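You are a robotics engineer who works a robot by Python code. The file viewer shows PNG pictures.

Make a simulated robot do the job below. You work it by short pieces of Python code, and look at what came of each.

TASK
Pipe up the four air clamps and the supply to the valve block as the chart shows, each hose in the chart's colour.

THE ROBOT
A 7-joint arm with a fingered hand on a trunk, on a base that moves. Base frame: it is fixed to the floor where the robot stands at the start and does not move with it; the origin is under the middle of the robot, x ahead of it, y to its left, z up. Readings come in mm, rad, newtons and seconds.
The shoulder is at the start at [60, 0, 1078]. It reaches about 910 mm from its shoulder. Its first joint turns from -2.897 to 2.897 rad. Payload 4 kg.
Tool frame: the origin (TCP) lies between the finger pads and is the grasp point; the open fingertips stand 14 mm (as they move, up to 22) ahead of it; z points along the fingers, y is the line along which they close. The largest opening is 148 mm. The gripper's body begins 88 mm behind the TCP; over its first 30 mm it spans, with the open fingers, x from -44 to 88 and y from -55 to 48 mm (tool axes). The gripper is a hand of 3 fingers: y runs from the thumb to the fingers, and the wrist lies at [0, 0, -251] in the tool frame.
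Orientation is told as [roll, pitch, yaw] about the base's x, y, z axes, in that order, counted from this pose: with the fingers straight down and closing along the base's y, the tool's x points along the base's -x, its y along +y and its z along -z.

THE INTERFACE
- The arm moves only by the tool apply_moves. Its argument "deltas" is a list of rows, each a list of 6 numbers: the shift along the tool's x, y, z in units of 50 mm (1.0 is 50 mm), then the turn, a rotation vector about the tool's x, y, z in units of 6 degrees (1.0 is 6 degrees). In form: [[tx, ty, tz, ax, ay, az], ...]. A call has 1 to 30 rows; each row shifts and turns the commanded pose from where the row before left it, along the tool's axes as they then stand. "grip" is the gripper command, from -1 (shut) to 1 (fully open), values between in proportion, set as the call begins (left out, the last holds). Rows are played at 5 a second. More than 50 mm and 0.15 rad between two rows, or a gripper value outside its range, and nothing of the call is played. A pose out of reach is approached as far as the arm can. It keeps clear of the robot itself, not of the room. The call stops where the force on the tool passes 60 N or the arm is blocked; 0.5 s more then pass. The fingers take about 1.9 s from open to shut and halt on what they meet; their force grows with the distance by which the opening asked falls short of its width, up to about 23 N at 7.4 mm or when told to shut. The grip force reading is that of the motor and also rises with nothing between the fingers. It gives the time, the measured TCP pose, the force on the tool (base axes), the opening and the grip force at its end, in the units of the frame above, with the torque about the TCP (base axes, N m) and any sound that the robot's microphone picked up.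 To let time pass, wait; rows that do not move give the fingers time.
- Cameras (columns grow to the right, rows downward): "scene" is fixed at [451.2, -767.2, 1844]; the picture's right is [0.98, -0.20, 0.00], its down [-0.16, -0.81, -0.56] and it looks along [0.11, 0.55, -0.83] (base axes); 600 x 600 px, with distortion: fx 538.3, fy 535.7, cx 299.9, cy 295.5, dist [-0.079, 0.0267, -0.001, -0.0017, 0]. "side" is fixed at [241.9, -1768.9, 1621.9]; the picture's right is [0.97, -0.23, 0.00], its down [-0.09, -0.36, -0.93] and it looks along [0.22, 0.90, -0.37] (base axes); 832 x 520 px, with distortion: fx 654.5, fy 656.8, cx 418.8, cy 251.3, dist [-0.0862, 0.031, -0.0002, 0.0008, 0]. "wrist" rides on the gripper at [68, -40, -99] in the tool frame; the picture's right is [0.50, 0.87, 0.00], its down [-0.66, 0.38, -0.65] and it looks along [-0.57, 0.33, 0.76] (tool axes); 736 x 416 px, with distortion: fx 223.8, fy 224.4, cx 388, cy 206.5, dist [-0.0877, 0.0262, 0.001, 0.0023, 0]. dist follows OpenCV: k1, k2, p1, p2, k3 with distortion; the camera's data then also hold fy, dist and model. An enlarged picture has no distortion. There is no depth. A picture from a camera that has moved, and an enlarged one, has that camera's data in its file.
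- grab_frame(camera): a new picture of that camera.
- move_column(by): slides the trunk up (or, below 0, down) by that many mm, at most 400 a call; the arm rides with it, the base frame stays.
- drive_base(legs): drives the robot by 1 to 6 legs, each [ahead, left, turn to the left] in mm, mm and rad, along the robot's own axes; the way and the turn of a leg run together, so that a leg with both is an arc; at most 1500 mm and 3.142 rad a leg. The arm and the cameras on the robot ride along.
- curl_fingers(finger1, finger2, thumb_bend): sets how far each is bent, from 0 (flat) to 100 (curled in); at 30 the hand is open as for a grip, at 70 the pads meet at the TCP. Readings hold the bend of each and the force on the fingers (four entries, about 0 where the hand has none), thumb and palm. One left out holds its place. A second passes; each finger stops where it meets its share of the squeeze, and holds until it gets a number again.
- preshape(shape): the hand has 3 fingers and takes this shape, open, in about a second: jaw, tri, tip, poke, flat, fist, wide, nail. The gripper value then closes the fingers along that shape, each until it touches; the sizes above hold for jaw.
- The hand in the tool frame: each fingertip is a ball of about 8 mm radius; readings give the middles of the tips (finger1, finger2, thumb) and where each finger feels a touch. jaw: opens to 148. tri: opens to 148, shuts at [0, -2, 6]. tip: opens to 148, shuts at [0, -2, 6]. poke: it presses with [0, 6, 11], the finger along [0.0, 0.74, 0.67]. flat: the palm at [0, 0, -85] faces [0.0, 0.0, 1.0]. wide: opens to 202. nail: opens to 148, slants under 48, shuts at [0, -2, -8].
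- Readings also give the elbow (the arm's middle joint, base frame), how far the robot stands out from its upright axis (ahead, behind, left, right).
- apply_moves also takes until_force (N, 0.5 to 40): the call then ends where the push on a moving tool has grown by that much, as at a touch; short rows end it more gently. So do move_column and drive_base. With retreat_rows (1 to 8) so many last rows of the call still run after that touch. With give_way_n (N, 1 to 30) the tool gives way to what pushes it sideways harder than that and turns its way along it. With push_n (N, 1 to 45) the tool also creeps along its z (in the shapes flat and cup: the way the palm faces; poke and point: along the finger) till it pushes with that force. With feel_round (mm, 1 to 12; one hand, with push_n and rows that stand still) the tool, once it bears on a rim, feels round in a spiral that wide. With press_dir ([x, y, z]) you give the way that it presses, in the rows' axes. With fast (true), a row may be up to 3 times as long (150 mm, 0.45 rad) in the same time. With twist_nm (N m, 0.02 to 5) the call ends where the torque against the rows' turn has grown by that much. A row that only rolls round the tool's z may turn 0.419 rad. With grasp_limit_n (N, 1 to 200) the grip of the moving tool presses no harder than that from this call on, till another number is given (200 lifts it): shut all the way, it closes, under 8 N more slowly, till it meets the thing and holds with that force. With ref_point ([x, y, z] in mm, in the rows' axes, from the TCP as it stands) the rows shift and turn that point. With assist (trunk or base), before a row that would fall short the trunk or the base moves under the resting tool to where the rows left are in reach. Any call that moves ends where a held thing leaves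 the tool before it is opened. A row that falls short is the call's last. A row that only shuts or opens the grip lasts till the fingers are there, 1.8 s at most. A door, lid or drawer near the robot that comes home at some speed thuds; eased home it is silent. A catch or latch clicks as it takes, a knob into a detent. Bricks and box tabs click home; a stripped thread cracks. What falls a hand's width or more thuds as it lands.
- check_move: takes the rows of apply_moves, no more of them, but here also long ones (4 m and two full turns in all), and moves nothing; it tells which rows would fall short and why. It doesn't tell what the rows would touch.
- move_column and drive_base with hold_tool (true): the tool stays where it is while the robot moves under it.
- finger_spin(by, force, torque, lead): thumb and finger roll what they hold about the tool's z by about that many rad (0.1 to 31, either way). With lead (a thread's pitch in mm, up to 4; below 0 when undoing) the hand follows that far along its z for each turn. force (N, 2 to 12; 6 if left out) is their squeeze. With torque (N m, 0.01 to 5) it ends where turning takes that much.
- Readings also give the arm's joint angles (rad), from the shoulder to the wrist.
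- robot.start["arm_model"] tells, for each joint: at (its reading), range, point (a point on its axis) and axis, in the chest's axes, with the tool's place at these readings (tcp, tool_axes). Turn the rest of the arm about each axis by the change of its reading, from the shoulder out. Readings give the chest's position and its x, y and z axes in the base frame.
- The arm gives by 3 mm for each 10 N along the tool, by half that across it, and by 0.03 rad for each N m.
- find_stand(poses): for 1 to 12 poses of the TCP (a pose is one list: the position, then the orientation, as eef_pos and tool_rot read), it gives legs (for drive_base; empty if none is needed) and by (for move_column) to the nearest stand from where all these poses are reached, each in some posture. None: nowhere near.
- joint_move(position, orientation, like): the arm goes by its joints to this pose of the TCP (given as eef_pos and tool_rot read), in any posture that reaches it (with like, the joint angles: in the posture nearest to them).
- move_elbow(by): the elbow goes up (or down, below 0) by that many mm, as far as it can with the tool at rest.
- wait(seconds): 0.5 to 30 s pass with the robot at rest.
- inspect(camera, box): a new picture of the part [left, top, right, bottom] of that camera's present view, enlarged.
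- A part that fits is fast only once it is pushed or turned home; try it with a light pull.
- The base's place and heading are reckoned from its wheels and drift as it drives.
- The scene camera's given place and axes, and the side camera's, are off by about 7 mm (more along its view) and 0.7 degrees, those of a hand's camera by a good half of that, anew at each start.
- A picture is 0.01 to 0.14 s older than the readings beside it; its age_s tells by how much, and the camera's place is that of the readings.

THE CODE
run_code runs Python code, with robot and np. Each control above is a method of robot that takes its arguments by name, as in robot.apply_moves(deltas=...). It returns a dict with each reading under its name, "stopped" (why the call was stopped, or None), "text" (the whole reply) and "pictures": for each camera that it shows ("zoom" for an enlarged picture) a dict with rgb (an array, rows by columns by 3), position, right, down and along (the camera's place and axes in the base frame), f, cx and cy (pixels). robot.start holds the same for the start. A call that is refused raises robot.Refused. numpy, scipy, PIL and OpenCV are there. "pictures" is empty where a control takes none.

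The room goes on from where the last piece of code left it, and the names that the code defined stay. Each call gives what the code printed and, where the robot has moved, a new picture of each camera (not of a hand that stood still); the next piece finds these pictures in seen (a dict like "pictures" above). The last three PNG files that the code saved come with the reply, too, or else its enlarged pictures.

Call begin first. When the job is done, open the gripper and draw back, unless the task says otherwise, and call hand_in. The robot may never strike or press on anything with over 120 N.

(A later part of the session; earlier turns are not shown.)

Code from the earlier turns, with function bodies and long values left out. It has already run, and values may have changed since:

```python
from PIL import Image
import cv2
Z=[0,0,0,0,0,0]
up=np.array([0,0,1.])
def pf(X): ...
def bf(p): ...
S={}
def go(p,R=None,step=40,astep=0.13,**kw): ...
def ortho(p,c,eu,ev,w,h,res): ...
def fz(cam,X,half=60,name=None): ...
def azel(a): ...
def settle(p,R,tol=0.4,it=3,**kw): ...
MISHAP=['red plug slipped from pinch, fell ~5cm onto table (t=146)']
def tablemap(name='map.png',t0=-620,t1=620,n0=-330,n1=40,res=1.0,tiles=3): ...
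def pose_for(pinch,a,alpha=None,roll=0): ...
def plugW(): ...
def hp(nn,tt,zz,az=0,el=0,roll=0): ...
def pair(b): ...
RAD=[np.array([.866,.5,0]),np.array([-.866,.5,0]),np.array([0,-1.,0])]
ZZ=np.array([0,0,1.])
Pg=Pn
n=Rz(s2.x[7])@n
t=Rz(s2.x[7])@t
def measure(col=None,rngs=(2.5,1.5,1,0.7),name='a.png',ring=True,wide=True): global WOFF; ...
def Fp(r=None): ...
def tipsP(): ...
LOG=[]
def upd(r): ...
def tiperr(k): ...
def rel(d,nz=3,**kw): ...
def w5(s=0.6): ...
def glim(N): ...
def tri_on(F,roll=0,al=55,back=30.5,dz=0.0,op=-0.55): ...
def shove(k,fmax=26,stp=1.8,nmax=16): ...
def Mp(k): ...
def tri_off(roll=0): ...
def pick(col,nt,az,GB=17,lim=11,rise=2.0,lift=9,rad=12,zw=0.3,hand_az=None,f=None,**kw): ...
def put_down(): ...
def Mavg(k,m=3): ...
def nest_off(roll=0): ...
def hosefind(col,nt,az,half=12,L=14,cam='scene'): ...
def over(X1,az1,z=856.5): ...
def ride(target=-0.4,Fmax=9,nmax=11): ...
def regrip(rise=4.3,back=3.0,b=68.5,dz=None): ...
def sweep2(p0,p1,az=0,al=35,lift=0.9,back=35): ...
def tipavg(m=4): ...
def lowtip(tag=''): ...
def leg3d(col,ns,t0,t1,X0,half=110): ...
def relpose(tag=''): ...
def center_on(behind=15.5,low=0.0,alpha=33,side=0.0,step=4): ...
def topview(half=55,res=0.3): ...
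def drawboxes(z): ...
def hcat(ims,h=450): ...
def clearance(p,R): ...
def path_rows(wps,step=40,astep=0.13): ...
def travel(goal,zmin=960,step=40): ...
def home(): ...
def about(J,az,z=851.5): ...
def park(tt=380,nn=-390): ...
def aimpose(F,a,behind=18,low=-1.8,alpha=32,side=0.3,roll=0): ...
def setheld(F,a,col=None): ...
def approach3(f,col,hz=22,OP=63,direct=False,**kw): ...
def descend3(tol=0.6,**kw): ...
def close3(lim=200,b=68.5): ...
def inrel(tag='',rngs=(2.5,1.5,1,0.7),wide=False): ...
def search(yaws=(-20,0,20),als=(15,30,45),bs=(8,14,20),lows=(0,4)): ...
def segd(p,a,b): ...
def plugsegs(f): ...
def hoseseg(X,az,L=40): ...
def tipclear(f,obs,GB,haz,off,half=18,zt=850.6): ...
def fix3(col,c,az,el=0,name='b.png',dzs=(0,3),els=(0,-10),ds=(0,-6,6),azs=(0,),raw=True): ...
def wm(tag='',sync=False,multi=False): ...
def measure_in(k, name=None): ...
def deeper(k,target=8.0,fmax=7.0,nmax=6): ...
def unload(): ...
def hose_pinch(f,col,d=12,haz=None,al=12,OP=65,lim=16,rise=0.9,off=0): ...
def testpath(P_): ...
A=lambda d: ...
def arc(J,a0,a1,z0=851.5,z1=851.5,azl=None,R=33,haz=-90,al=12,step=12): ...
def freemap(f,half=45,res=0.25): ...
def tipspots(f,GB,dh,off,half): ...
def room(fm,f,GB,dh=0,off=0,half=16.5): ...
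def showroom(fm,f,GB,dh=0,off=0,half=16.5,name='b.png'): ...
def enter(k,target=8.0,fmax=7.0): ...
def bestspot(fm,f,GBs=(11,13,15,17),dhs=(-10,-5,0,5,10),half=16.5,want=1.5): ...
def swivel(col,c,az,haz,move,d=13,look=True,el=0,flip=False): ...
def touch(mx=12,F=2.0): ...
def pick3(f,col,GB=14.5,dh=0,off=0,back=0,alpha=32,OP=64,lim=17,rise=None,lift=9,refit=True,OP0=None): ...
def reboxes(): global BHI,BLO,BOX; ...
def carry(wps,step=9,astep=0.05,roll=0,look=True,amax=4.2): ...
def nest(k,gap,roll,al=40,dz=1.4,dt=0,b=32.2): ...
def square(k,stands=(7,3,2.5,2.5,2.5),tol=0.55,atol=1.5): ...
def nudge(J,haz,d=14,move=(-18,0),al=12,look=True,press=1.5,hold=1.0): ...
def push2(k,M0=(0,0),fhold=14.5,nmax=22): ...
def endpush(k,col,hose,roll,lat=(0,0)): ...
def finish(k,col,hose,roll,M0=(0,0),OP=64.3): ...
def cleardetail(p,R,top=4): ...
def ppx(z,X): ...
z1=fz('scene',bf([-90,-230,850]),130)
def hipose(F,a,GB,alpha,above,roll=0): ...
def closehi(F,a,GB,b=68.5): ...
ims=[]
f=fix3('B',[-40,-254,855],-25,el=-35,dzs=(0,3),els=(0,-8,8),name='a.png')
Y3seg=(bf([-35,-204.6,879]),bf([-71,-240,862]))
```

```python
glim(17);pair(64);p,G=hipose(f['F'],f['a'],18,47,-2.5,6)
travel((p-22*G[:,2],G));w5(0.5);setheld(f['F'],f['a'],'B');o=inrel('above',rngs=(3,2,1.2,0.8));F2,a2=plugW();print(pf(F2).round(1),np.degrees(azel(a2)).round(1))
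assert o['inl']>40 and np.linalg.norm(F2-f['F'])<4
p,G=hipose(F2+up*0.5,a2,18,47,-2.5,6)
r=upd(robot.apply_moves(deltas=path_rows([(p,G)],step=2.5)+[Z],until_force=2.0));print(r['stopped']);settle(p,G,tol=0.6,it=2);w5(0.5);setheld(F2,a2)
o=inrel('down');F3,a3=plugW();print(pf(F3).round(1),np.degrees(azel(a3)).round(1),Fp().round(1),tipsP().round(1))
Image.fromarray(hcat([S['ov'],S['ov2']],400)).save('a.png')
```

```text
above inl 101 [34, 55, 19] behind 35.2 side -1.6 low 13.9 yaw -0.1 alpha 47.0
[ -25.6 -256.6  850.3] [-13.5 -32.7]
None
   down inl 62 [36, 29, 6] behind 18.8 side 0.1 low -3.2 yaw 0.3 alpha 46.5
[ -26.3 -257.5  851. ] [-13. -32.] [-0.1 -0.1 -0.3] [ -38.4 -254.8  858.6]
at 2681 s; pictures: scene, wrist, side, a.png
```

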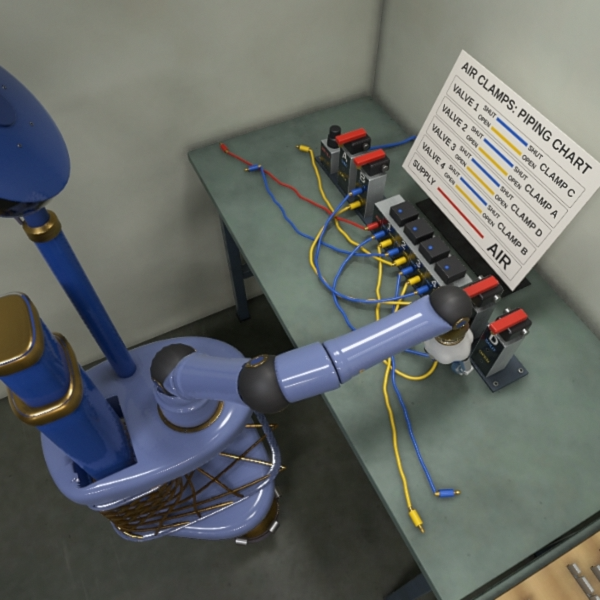

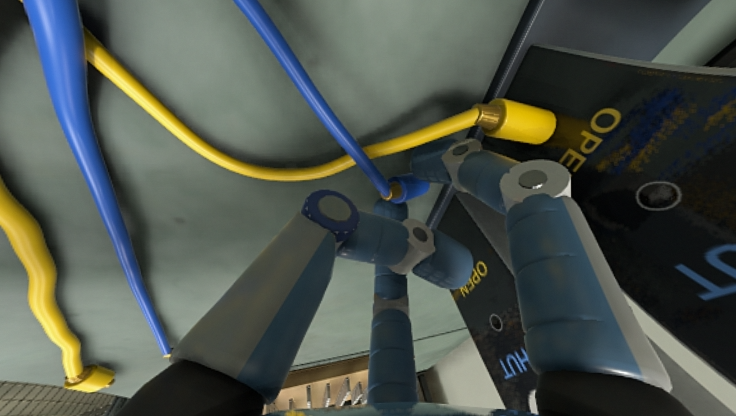

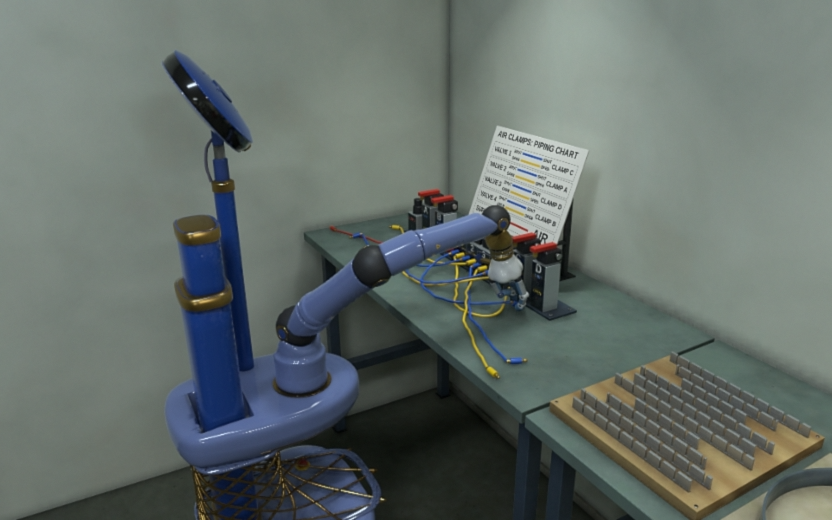

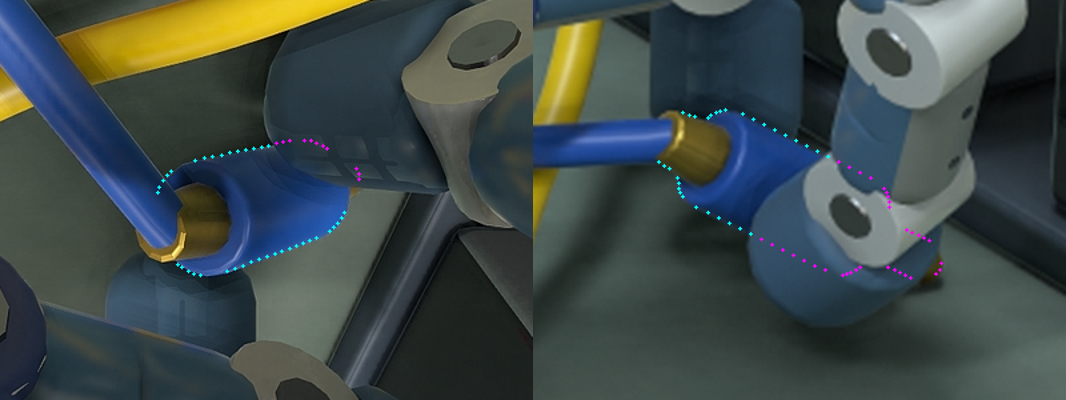

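```python
closehi(F3,a3,18)
rel(up*10-n*10,step=4,nz=1);wm('lift',multi=True,sync=True);Image.fromarray(S['ov']).save('a.png')
```

```text
bend [66.0, 67.0] ff [8.1, 8.1] gap 24.8 F [ 0.4 -0.2  0.3]
held behind 15.9 above -1.3 yaw -2.8 alpha 45.4 inl 29 c [1. 6. 6.] gap 24.8 ff [8.1, 8.1] F [ 0.4 -0.2  0.3]
lift behind 15.9 above -1.9 yaw -1.4 alpha 45.8 inl 28 c [0. 7. 7.] gap 24.1 ff [8.3, 8.6] F [ 1.  -0.6  0. ]
at 2683 s; pictures: scene, wrist, side, a.png
```

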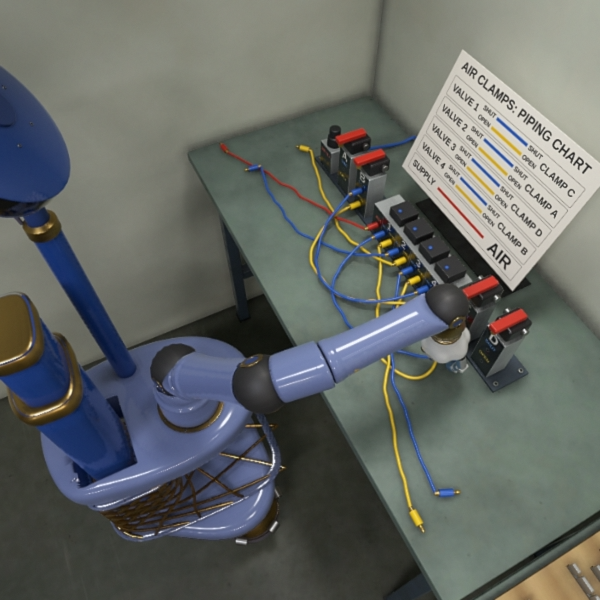

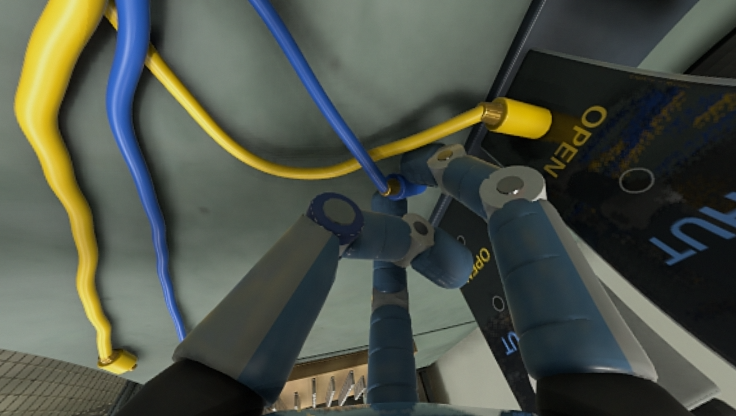

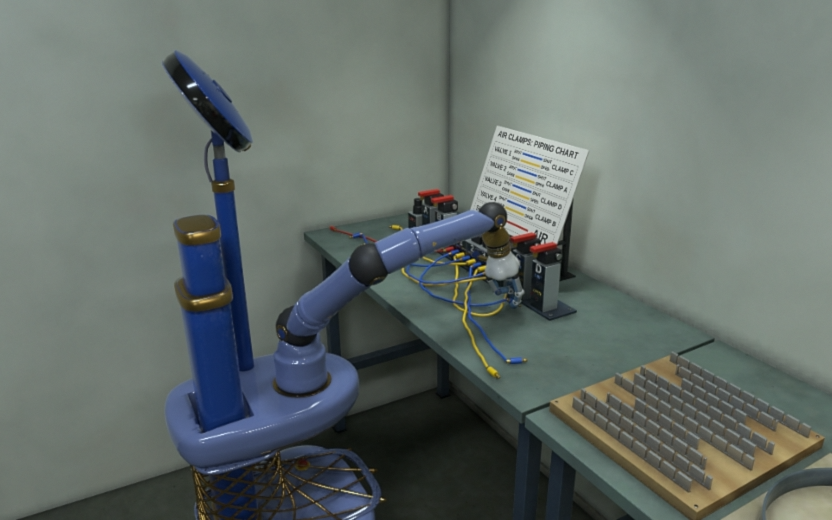

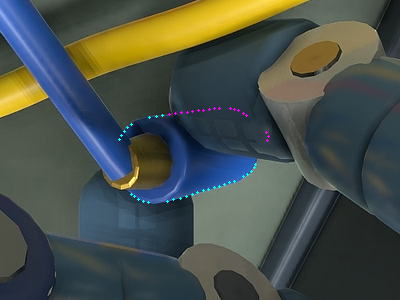

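```python
r=go(*hp(-48,-252,890,-6,-16,3),step=6,astep=0.04);wm('mid',sync=True)
r=go(*hp(-45,-240,918,0,0,0),step=6,astep=0.04);wm('level',sync=True)
carry([(-20,-225,934,0),(-27,-205,925,0)],amax=3.5,step=8)
f=measure(name='a.png');print(tiperr('CS').round(1))
```

```text
mid behind 17.3 above -1.3 yaw -1.9 alpha 42.6 inl 24 c [0. 7. 7.] gap 24.1 ff [8.3, 8.3] F [0.6 0.7 0. ]
level behind 17.0 above -1.5 yaw -3.5 alpha 43.5 inl 26 c [0. 7. 7.] gap 24.1 ff [8.4, 8.3] F [-0.1 -1.2 -0.3]
[-20, -225, 934, 0] behind 16.2 above -1.3 yaw -2.7 alpha 42.9 inl 24 c [0. 7. 7.] gap 24.1 ff [8.3, 8.4] F [-0.6  1.   0.2]
[-27, -205, 925, 0] behind 17.4 above -1.4 yaw -3.5 alpha 44.9 inl 28 c [0. 7. 7.] gap 24.1 ff [8.3, 8.4] F [ 0.3 -0.3  0.9]
held F [ -28.1 -205.4  924.8] az/el [-0.9 -2.3] [30, 27, 29] 76 0.12
   tip [ -14.1 -205.6  924.2] yaw/alpha [-3.7 45.4] pinch behind 15.8 side 0.1 above -3.3 woff [0. 0. 0.]
[-14.1  -0.7   0.3]
at 2690 s; pictures: scene, wrist, side, a.png
```

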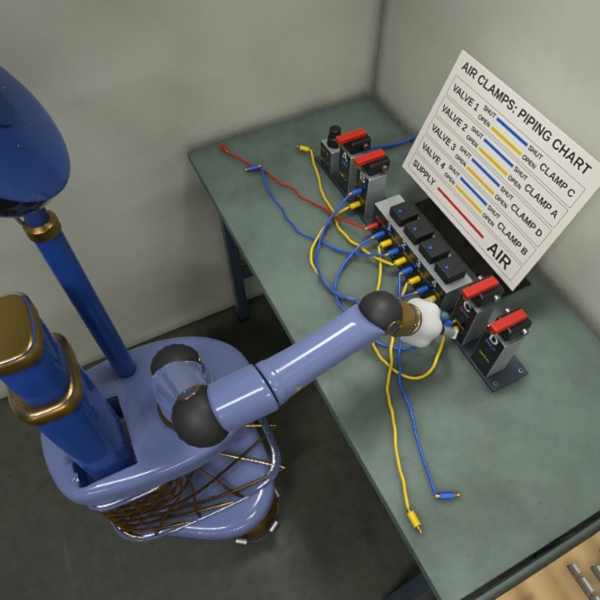

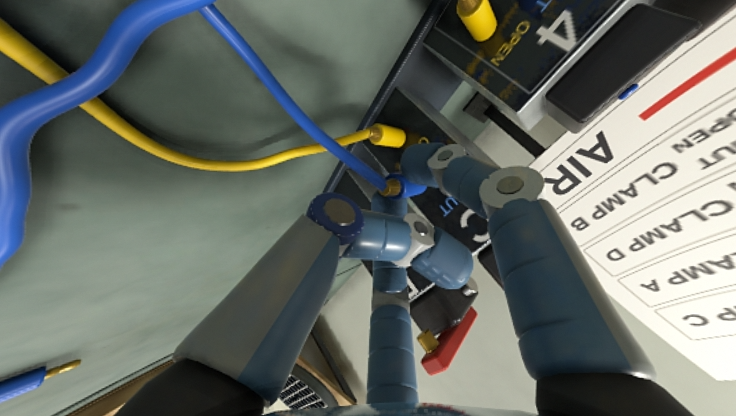

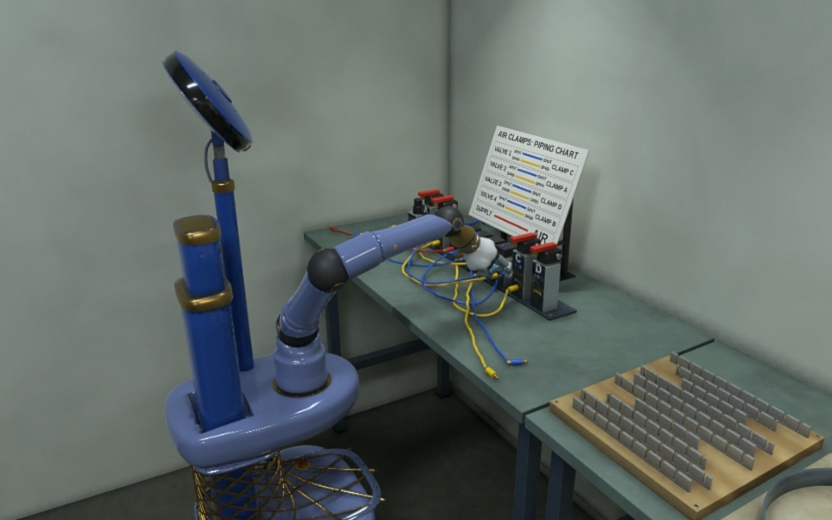

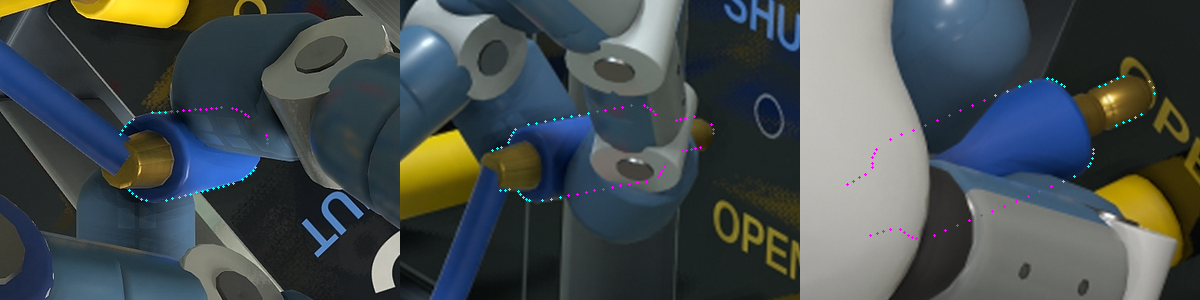

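```python
dep=enter('CS',target=8.6,fmax=8.5)
```

```text
held F [ -28.1 -205.3  924.7] az/el [-0.7 -2.7] [29, 27, 29] 75 0.12
   tip [ -14.1 -205.5  924. ] yaw/alpha [-3.5 45.8] pinch behind 15.7 side 0.1 above -3.3 woff [0. 0. 0.]
   err [-14.1  -0.6   0.1]
held F [ -16.4 -204.6  924.2] az/el [0.4 1.3] [31, 27, 28] 77 0.14
   tip [  -2.4 -204.5  924.6] yaw/alpha [-3.4 44.4] pinch behind 15.9 side -0.7 above -1.6 woff [0. 0. 0.]
   err [-2.4  0.4  0.7]
held F [ -16.4 -204.7  924.2] az/el [-0.2 -0.4] [31, 26, 27] 77 0.12
   tip [  -2.4 -204.8  924.1] yaw/alpha [-3.4 45. ] pinch behind 15.7 side -1.0 above -0.6 woff [0. 0. 0.]
   err [-2.4  0.2  0.2]
   depth 3.2 az -0.2 el 1.1 inl 69 F [-0.8  0.2 -0.1] ff [8.5, 8.5] tips [[-27.0, 11.0, -2.0], [-26.0, -13.0, -2.0]]
   depth 4.5 az 0.0 el -0.4 inl 69 F [-2.6  0.1 -0.5] ff [8.5, 8.2] tips [[-24.0, 12.0, 1.0], [-23.0, -13.0, 1.0]]
   depth 5.1 az -0.0 el -2.0 inl 46 F [-3.5  0.2 -0.3] ff [8.4, 8.4] tips [[-26.0, 11.0, 1.0], [-26.0, -12.0, -0.0]]
   depth 5.5 az 0.2 el 0.4 inl 72 F [-4.3  0.3 -0.6] ff [8.7, 8.5] tips [[-24.0, 11.0, -1.0], [-24.0, -13.0, -2.0]]
   depth 7.4 az 0.3 el 0.4 inl 69 F [-3.2  0.  -0.1] ff [8.6, 8.4] tips [[-23.0, 12.0, -1.0], [-23.0, -13.0, -2.0]]
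   depth 8.3 az -0.3 el -1.2 inl 66 F [-4.4 -0.1 -0.2] ff [8.5, 8.5] tips [[-21.0, 12.0, 0.0], [-21.0, -12.0, -1.0]]
   depth 8.8 az 0.1 el -0.7 inl 68 F [-6.   0.3 -0.1] ff [8.8, 8.5] tips [[-21.0, 13.0, -0.0], [-20.0, -12.0, -0.0]]
at 2700 s; pictures: scene, wrist, side, 4568_zoom.png, 4569_zoom.png, 4570_zoom.png
```

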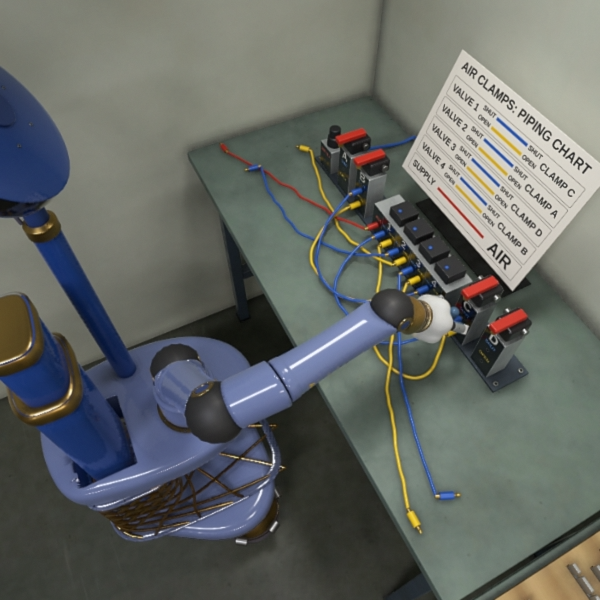

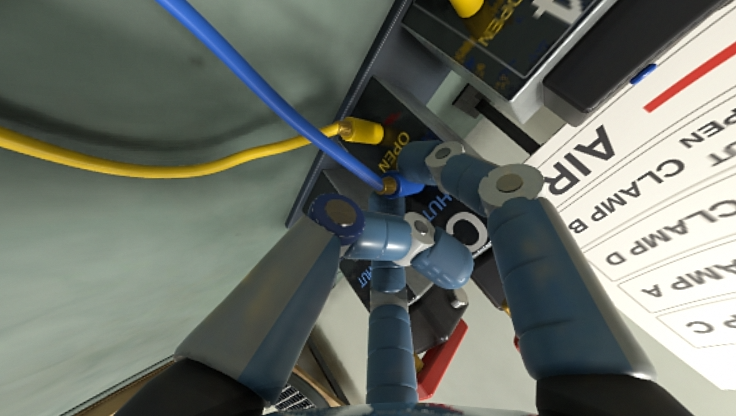

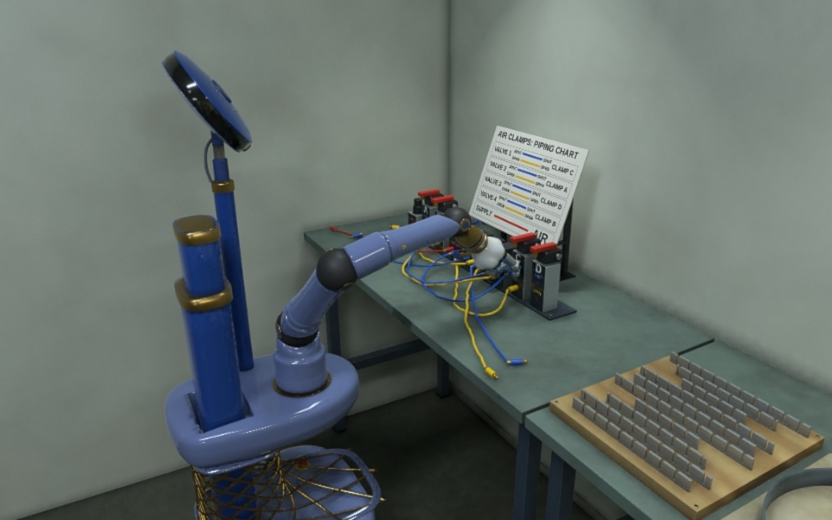

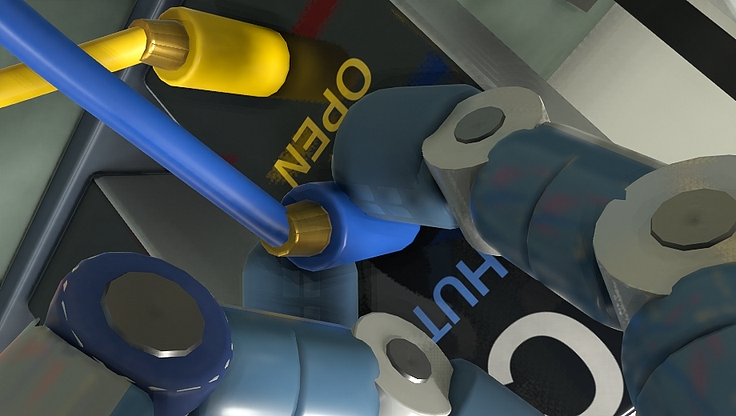

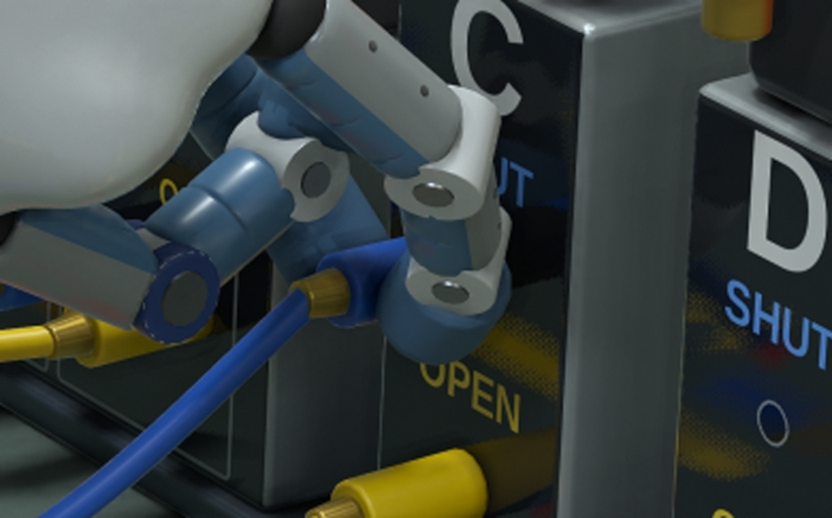

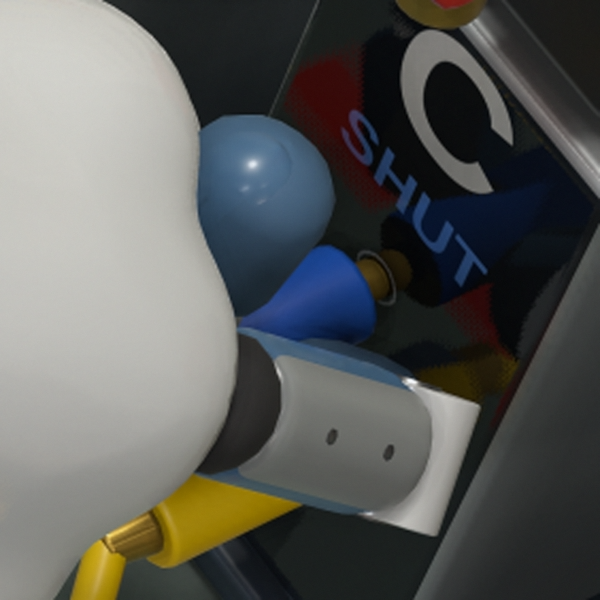

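```python
finish('CS','B','B2',0)
```

```text
unloaded [-0.4 -0.3 -0.3]
   depth 8.6 az -0.4 el 0.6 inl 78 F [-0.3  0.5 -0.1] ff [0.0, 0.1] tips [[-20.0, 17.0, 2.0], [-18.0, -17.0, 4.0]]
nest tips [[-37.6, 8.0, -0.4], [-36.7, -10.2, -2.2]] F [ 1.3 -0.4  0.9] ff [5.8, 6.1]
   depth 8.6 az -0.4 el 3.6 inl 50 F [ 1.3 -0.4  0.9] ff [5.8, 6.1] tips [[-38.0, 8.0, -0.0], [-37.0, -10.0, -2.0]]
  x 1.8 F [-1.3  0.5  0.6] Merr [-12.  24.] tips [[-35.0, 8.0, -1.0], [-35.0, -10.0, -2.0]] ff [6.7, 6.2]
  x 3.6 F [-3.   0.3 -0.2] Merr [2. 7.] tips [[-37.0, 8.0, -0.0], [-38.0, -10.0, -2.0]] ff [6.6, 6.3]
  x 5.4 F [-5.   0.2 -0.2] Merr [ 27. -35.] tips [[-37.0, 7.0, 1.0], [-37.0, -11.0, -1.0]] ff [7.2, 6.5]
  x 7.2 F [-8.2  0.5 -0.5] Merr [18.  3.] tips [[-35.0, 7.0, 1.0], [-35.0, -12.0, 1.0]] ff [8.2, 6.4]
  x 9.0 F [-7.4  0.5  0.5] Merr [ -8. -40.] tips [[-32.0, 8.0, -0.0], [-32.0, -10.0, 0.0]] ff [8.7, 7.3]
  !! heard snap at 2716.1
  x 10.8 F [-6.8  0.7  0.5] Merr [  9. -26.] tips [[-32.0, 5.0, -2.0], [-32.0, -11.0, -2.0]] ff [9.4, 7.5]
  x 12.6 F [-8.4 -2.  -0.2] Merr [ 41. -72.] tips [[-28.0, 12.0, 3.0], [-30.0, -9.0, 2.0]] ff [6.7, 10.3]
  x 14.4 F [-11.8  -0.9   0.8] Merr [14. 93.] tips [[-26.0, 10.0, 2.0], [-29.0, -9.0, 2.0]] ff [10.3, 12.9]
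True
CS F [   0.6 -204.9  924.2] az/el [-1.8  1.6] [54, 51] 94 0.1
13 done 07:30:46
at 2729 s; pictures: scene, wrist, side, a.png, map.png
```

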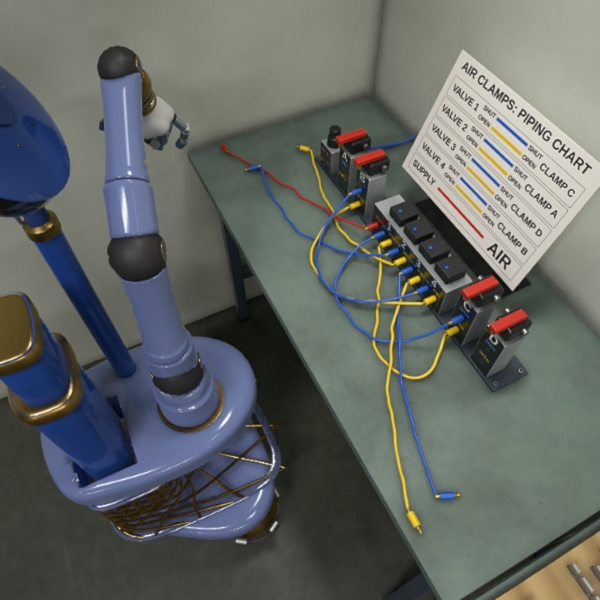

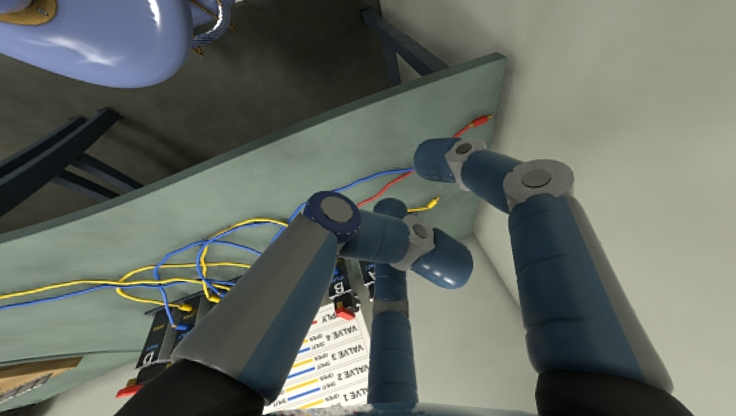

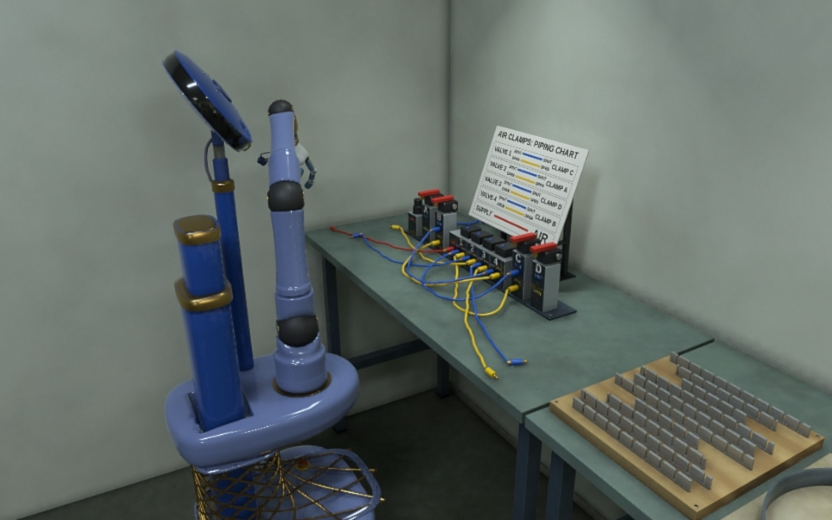

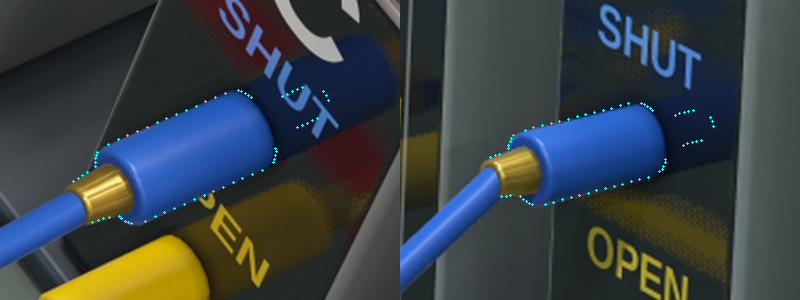

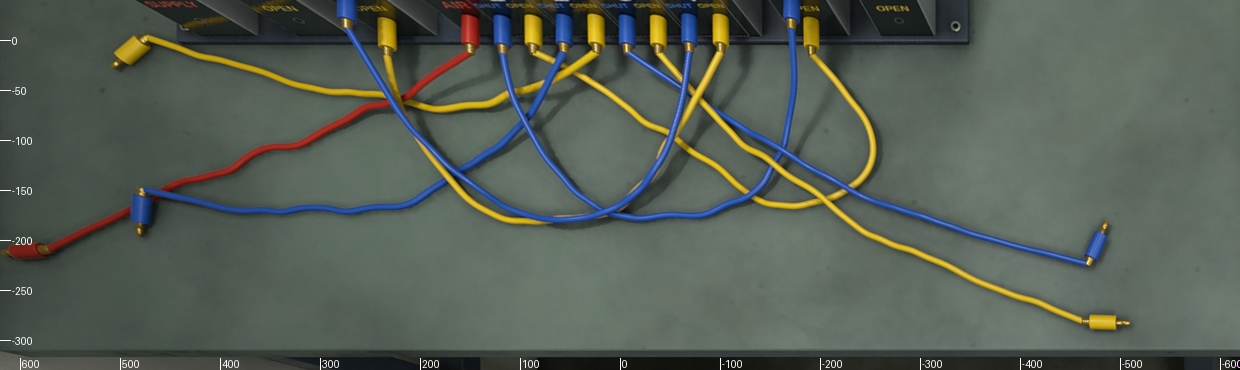

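```python
J=swivel('Y',(-282,-483),-92,-112,move=np.array([14,-3]),d=12);print(J);park();tablemap()
```

```text
fix3 F [-283.3 -496.7  848. ] az/el [-92.2   1. ] [75, 55] 112 0.07
   centre [-282.8 -483.7  847.8]
hose at [-273.2 -443.7  844.2] az -112.0 9 res 0.00
down [[-270.7, -453.6, 851.2], [-283.7, -449.0, 849.9]] [ 0.5 -0.1  1.8] stopped in row 15: t
   end F [-1.5  0.5  1.9]
[-266.67993521 -465.2003285 ]
at 2754 s; pictures: scene, wrist, side, a.png, map.png
```

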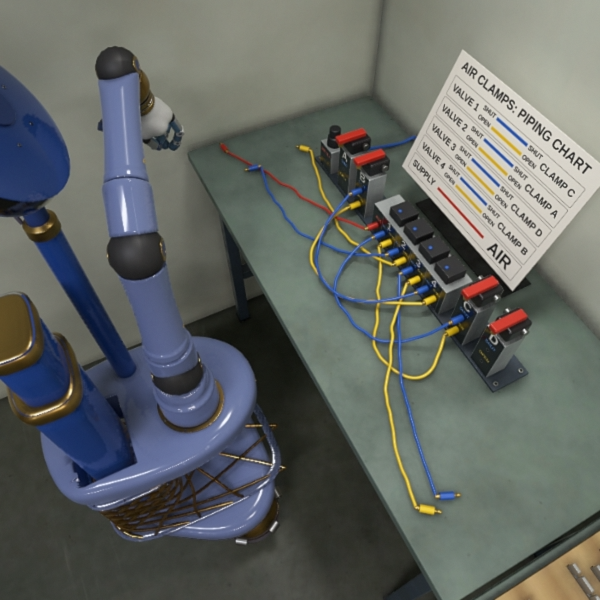

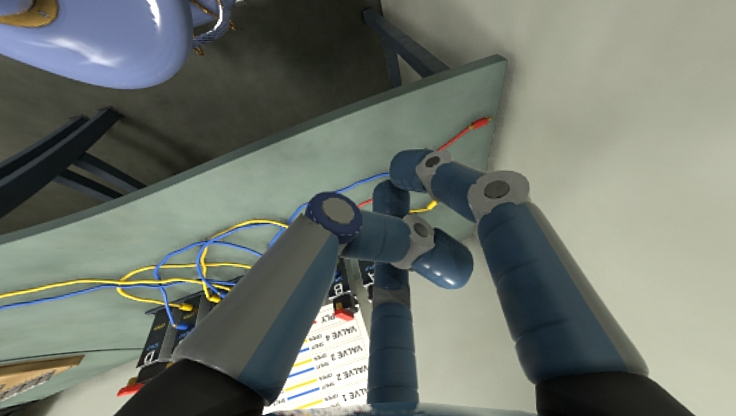

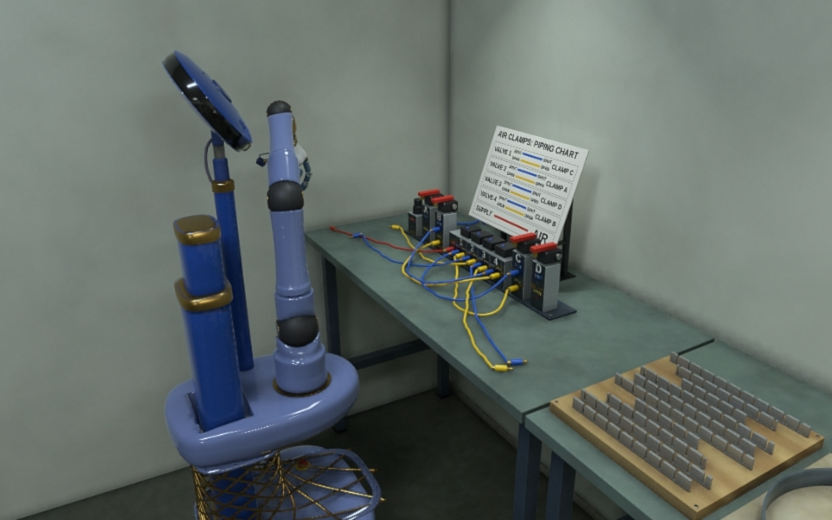

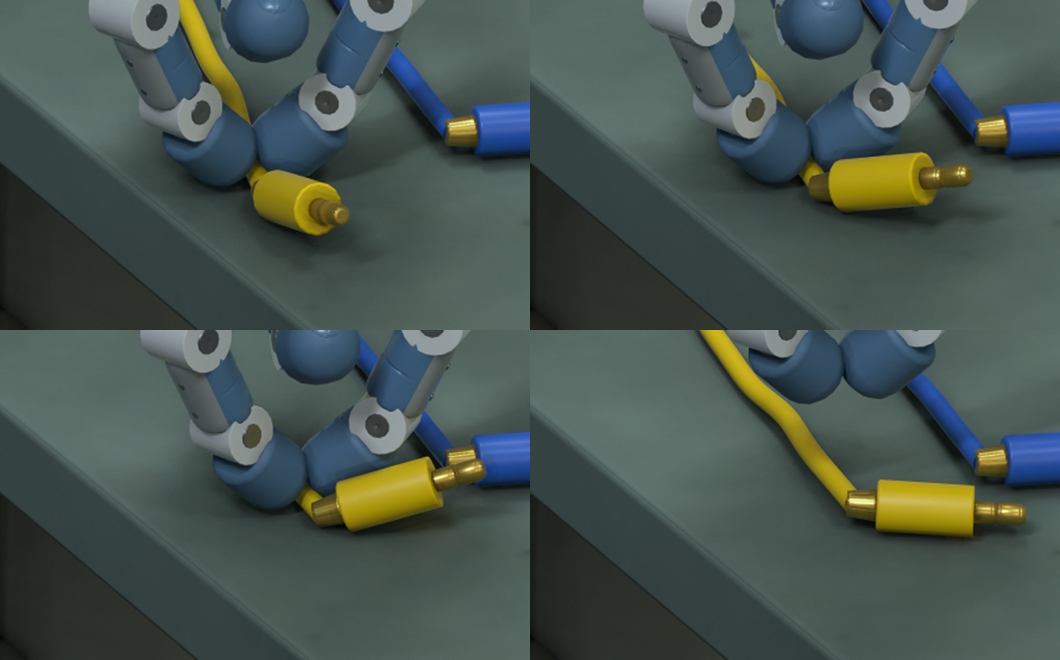

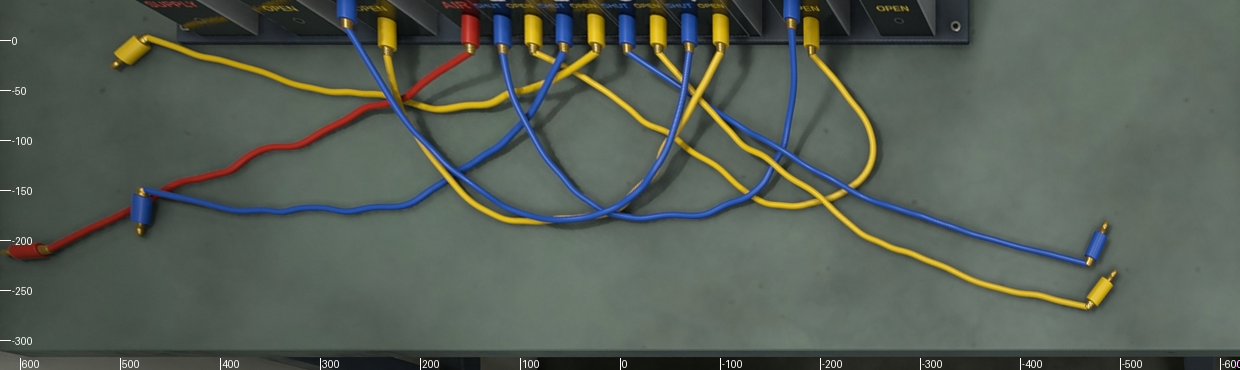

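```python
f=fix3('Y',[-251,-480,848],-37,dzs=(0,),els=(0,),name=None);fm=freemap(f);kw,rm=bestspot(fm,f,GBs=(15,17))
def P_(nn,tt,zz,az,al=34): return pose_for(bf([nn,tt,zz]),A(az),al)
W_=[P_(-251,-480,960,-37),P_(-251,-480,850,-37),P_(-190,-505,905,-37),P_(-110,-515,905,-37),P_(-75,-470,885,-25),P_(-75,-400,890,-10),P_(-75,-330,900,0)]
print(robot.check_move(deltas=path_rows(W_,step=150,astep=0.4))['text'][:600])
```

```text
fix3 F [-241.8 -488.1  847.3] az/el [-37.5   0.2] [71, 74] 118 0.06
   centre [-252.1 -480.2  847.3]
spot GB 15 dh 0 off 0 room [9.0, 18.6] axis z 847.3
every row is in reach
fingertips at the last pose, as now bent (base frame): [[834.0, -375.0, 895.0], [838.0, -388.0, 895.0], [832.0, -383.0, 946.0]]
at 2754 s; pictures: scene, wrist, side, b.png
```

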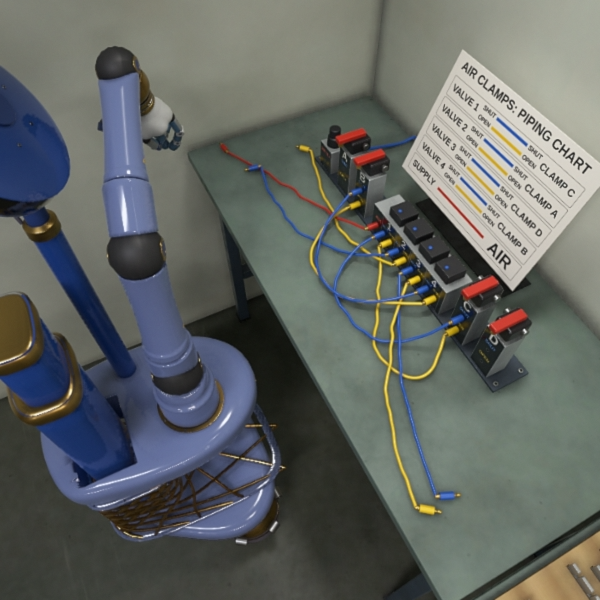

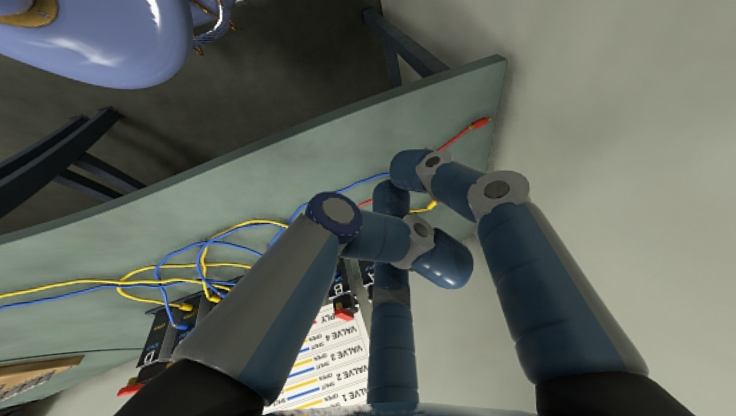

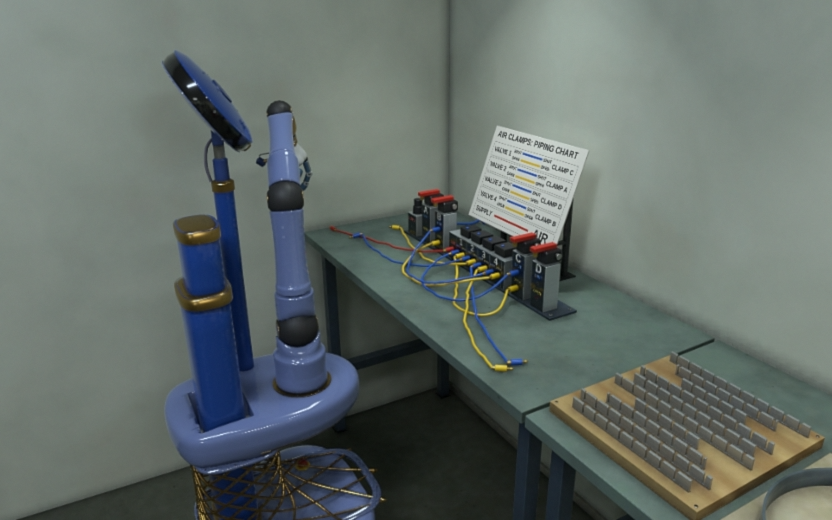

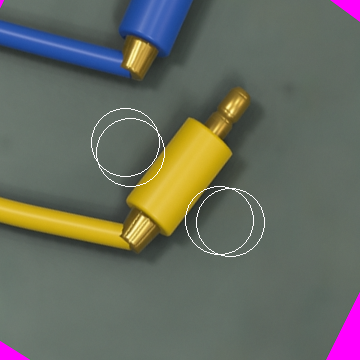

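```python
pick3(f,'Y',alpha=34,rise=1.0,GB=16,dh=0,off=0)
carry([(-232,-486,890,-37),(-190,-500,925,-37),(-140,-515,930,-37),(-95,-522,925,-37)],amax=3.8)
tablemap()
```

```text
above inl 114 [44, 64, 34] behind 19.9 side 1.7 low 23.3 yaw -0.1 alpha 33.7
   refit d [1.4 0.1 1.8] [-0.1  0.1]
touch [[-242.6, -468.3, 849.9], [-263.8, -491.6, 849.8]] [-0.1  0.4  2.6] stopped in row 10: t
rise 1.0 bend [68.0, 67.0] ff [8.5, 9.1] gap 23.9 F [ 0.8 -0.9  3.7]
held behind 14.4 above 2.0 yaw -9.6 alpha 34.1 inl 28 c [-1.  6.  6.] gap 24.1 ff [6.3, 6.7] F [-0.4 -0.2 -0.4]
[-232, -486, 890, -37] behind 15.3 above 2.4 yaw -11.5 alpha 33.8 inl 27 c [-1.  6.  6.] gap 24.1 ff [6.4, 6.6] F [-0.2  0.8 -1.1]
[-190, -500, 925, -37] behind 15.0 above 2.5 yaw -13.2 alpha 35.1 inl 26 c [-1.  6.  6.] gap 24.1 ff [6.6, 6.6] F [ 0.4  0.4 -0.4]
[-140, -515, 930, -37] behind 15.2 above 2.8 yaw -12.0 alpha 31.8 inl 22 c [-1.  6.  6.] gap 24.1 ff [6.6, 6.6] F [ 0.9  0.7 -0.4]
[-95, -522, 925, -37] behind 15.3 above 2.6 yaw -12.6 alpha 31.5 inl 23 c [-1.  6.  6.] gap 24.0 ff [6.6, 6.5] F [-0.5  0.9 -0.5]
at 2779 s; pictures: scene, wrist, side, map.png
```

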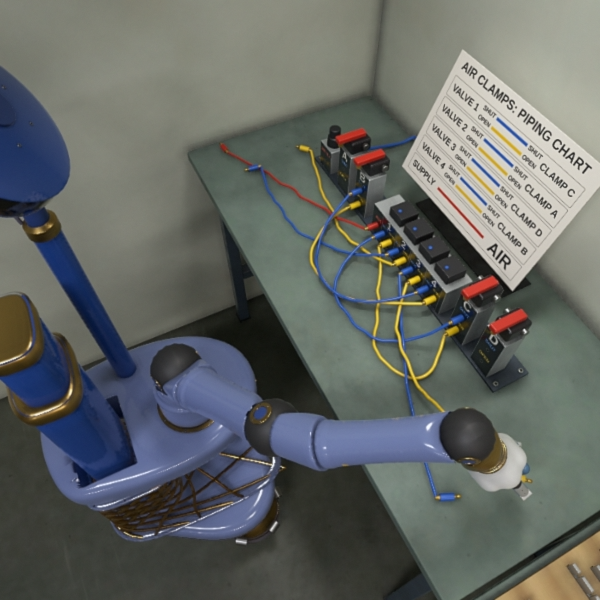

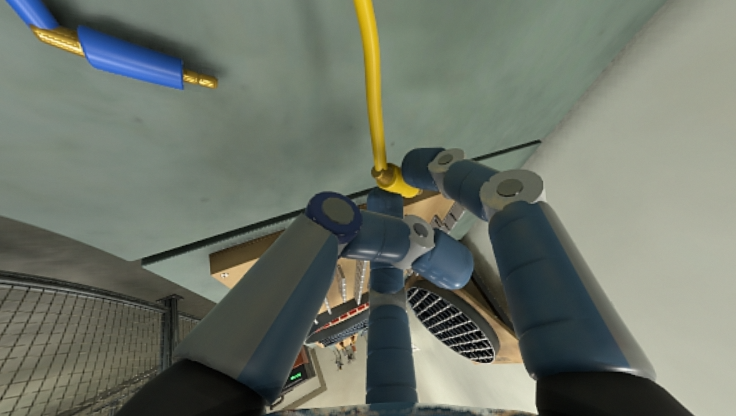

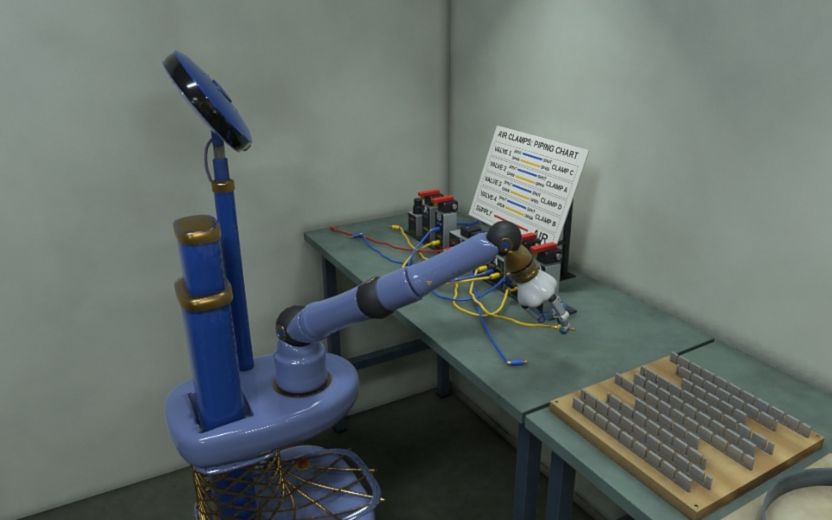

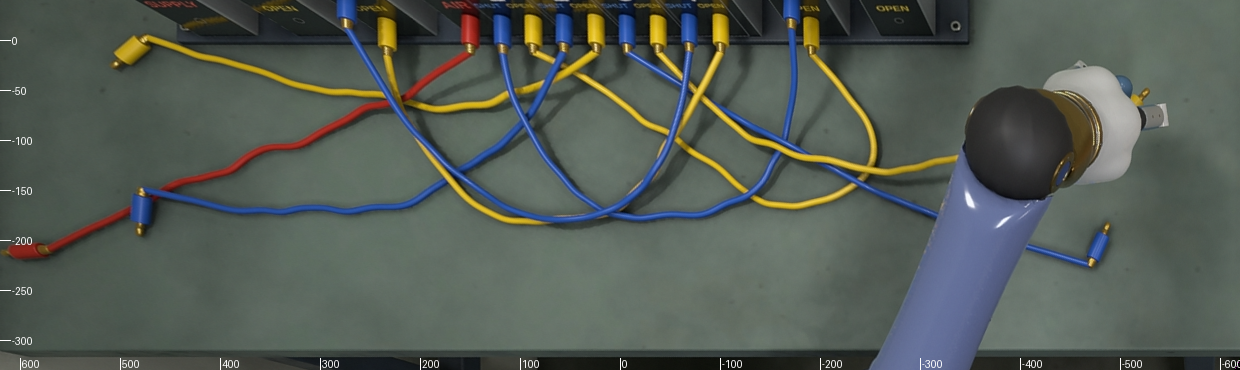

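```python
carry([(-55,-490,890,-28),(-45,-440,878,-15),(-48,-390,880,-5)],amax=3.8)
tablemap();z1=fz('side',bf([-130,-330,870]),150);Image.fromarray(z1['rgb']).save('a.png')
```

```text
[-55, -490, 890, -28] behind 16.0 above 3.4 yaw -16.3 alpha 33.3 inl 27 c [-1.  6.  6.] gap 24.0 ff [6.5, 6.8] F [-0.8  0.   0.6]
Traceback (most recent call last):
  File "code273", line 1, in <module>
    carry([(-55,-490,890,-28),(-45,-440,878,-15),(-48,-390,880,-5)],amax=3.8)
    ~~~~~^^^^^^^^^^^^^^^^^^^^^^^^^^^^^^^^^^^^^^^^^^^^^^^^^^^^^^^^^^^^^^^^^^^^
  File "code222", line 11, in carry
    if S['wm']['inl']>=15 and (S['wm']['above']>amax or abs(S['wm']['yaw'])>16): raise RuntimeError('hold is creeping')
                                                                                 ^^^^^^^^^^^^^^^^^^^^^^^^^^^^^^^^^^^^^^
RuntimeError: hold is creeping
at 2781 s; pictures: scene, wrist, side, 4686_zoom.png
```

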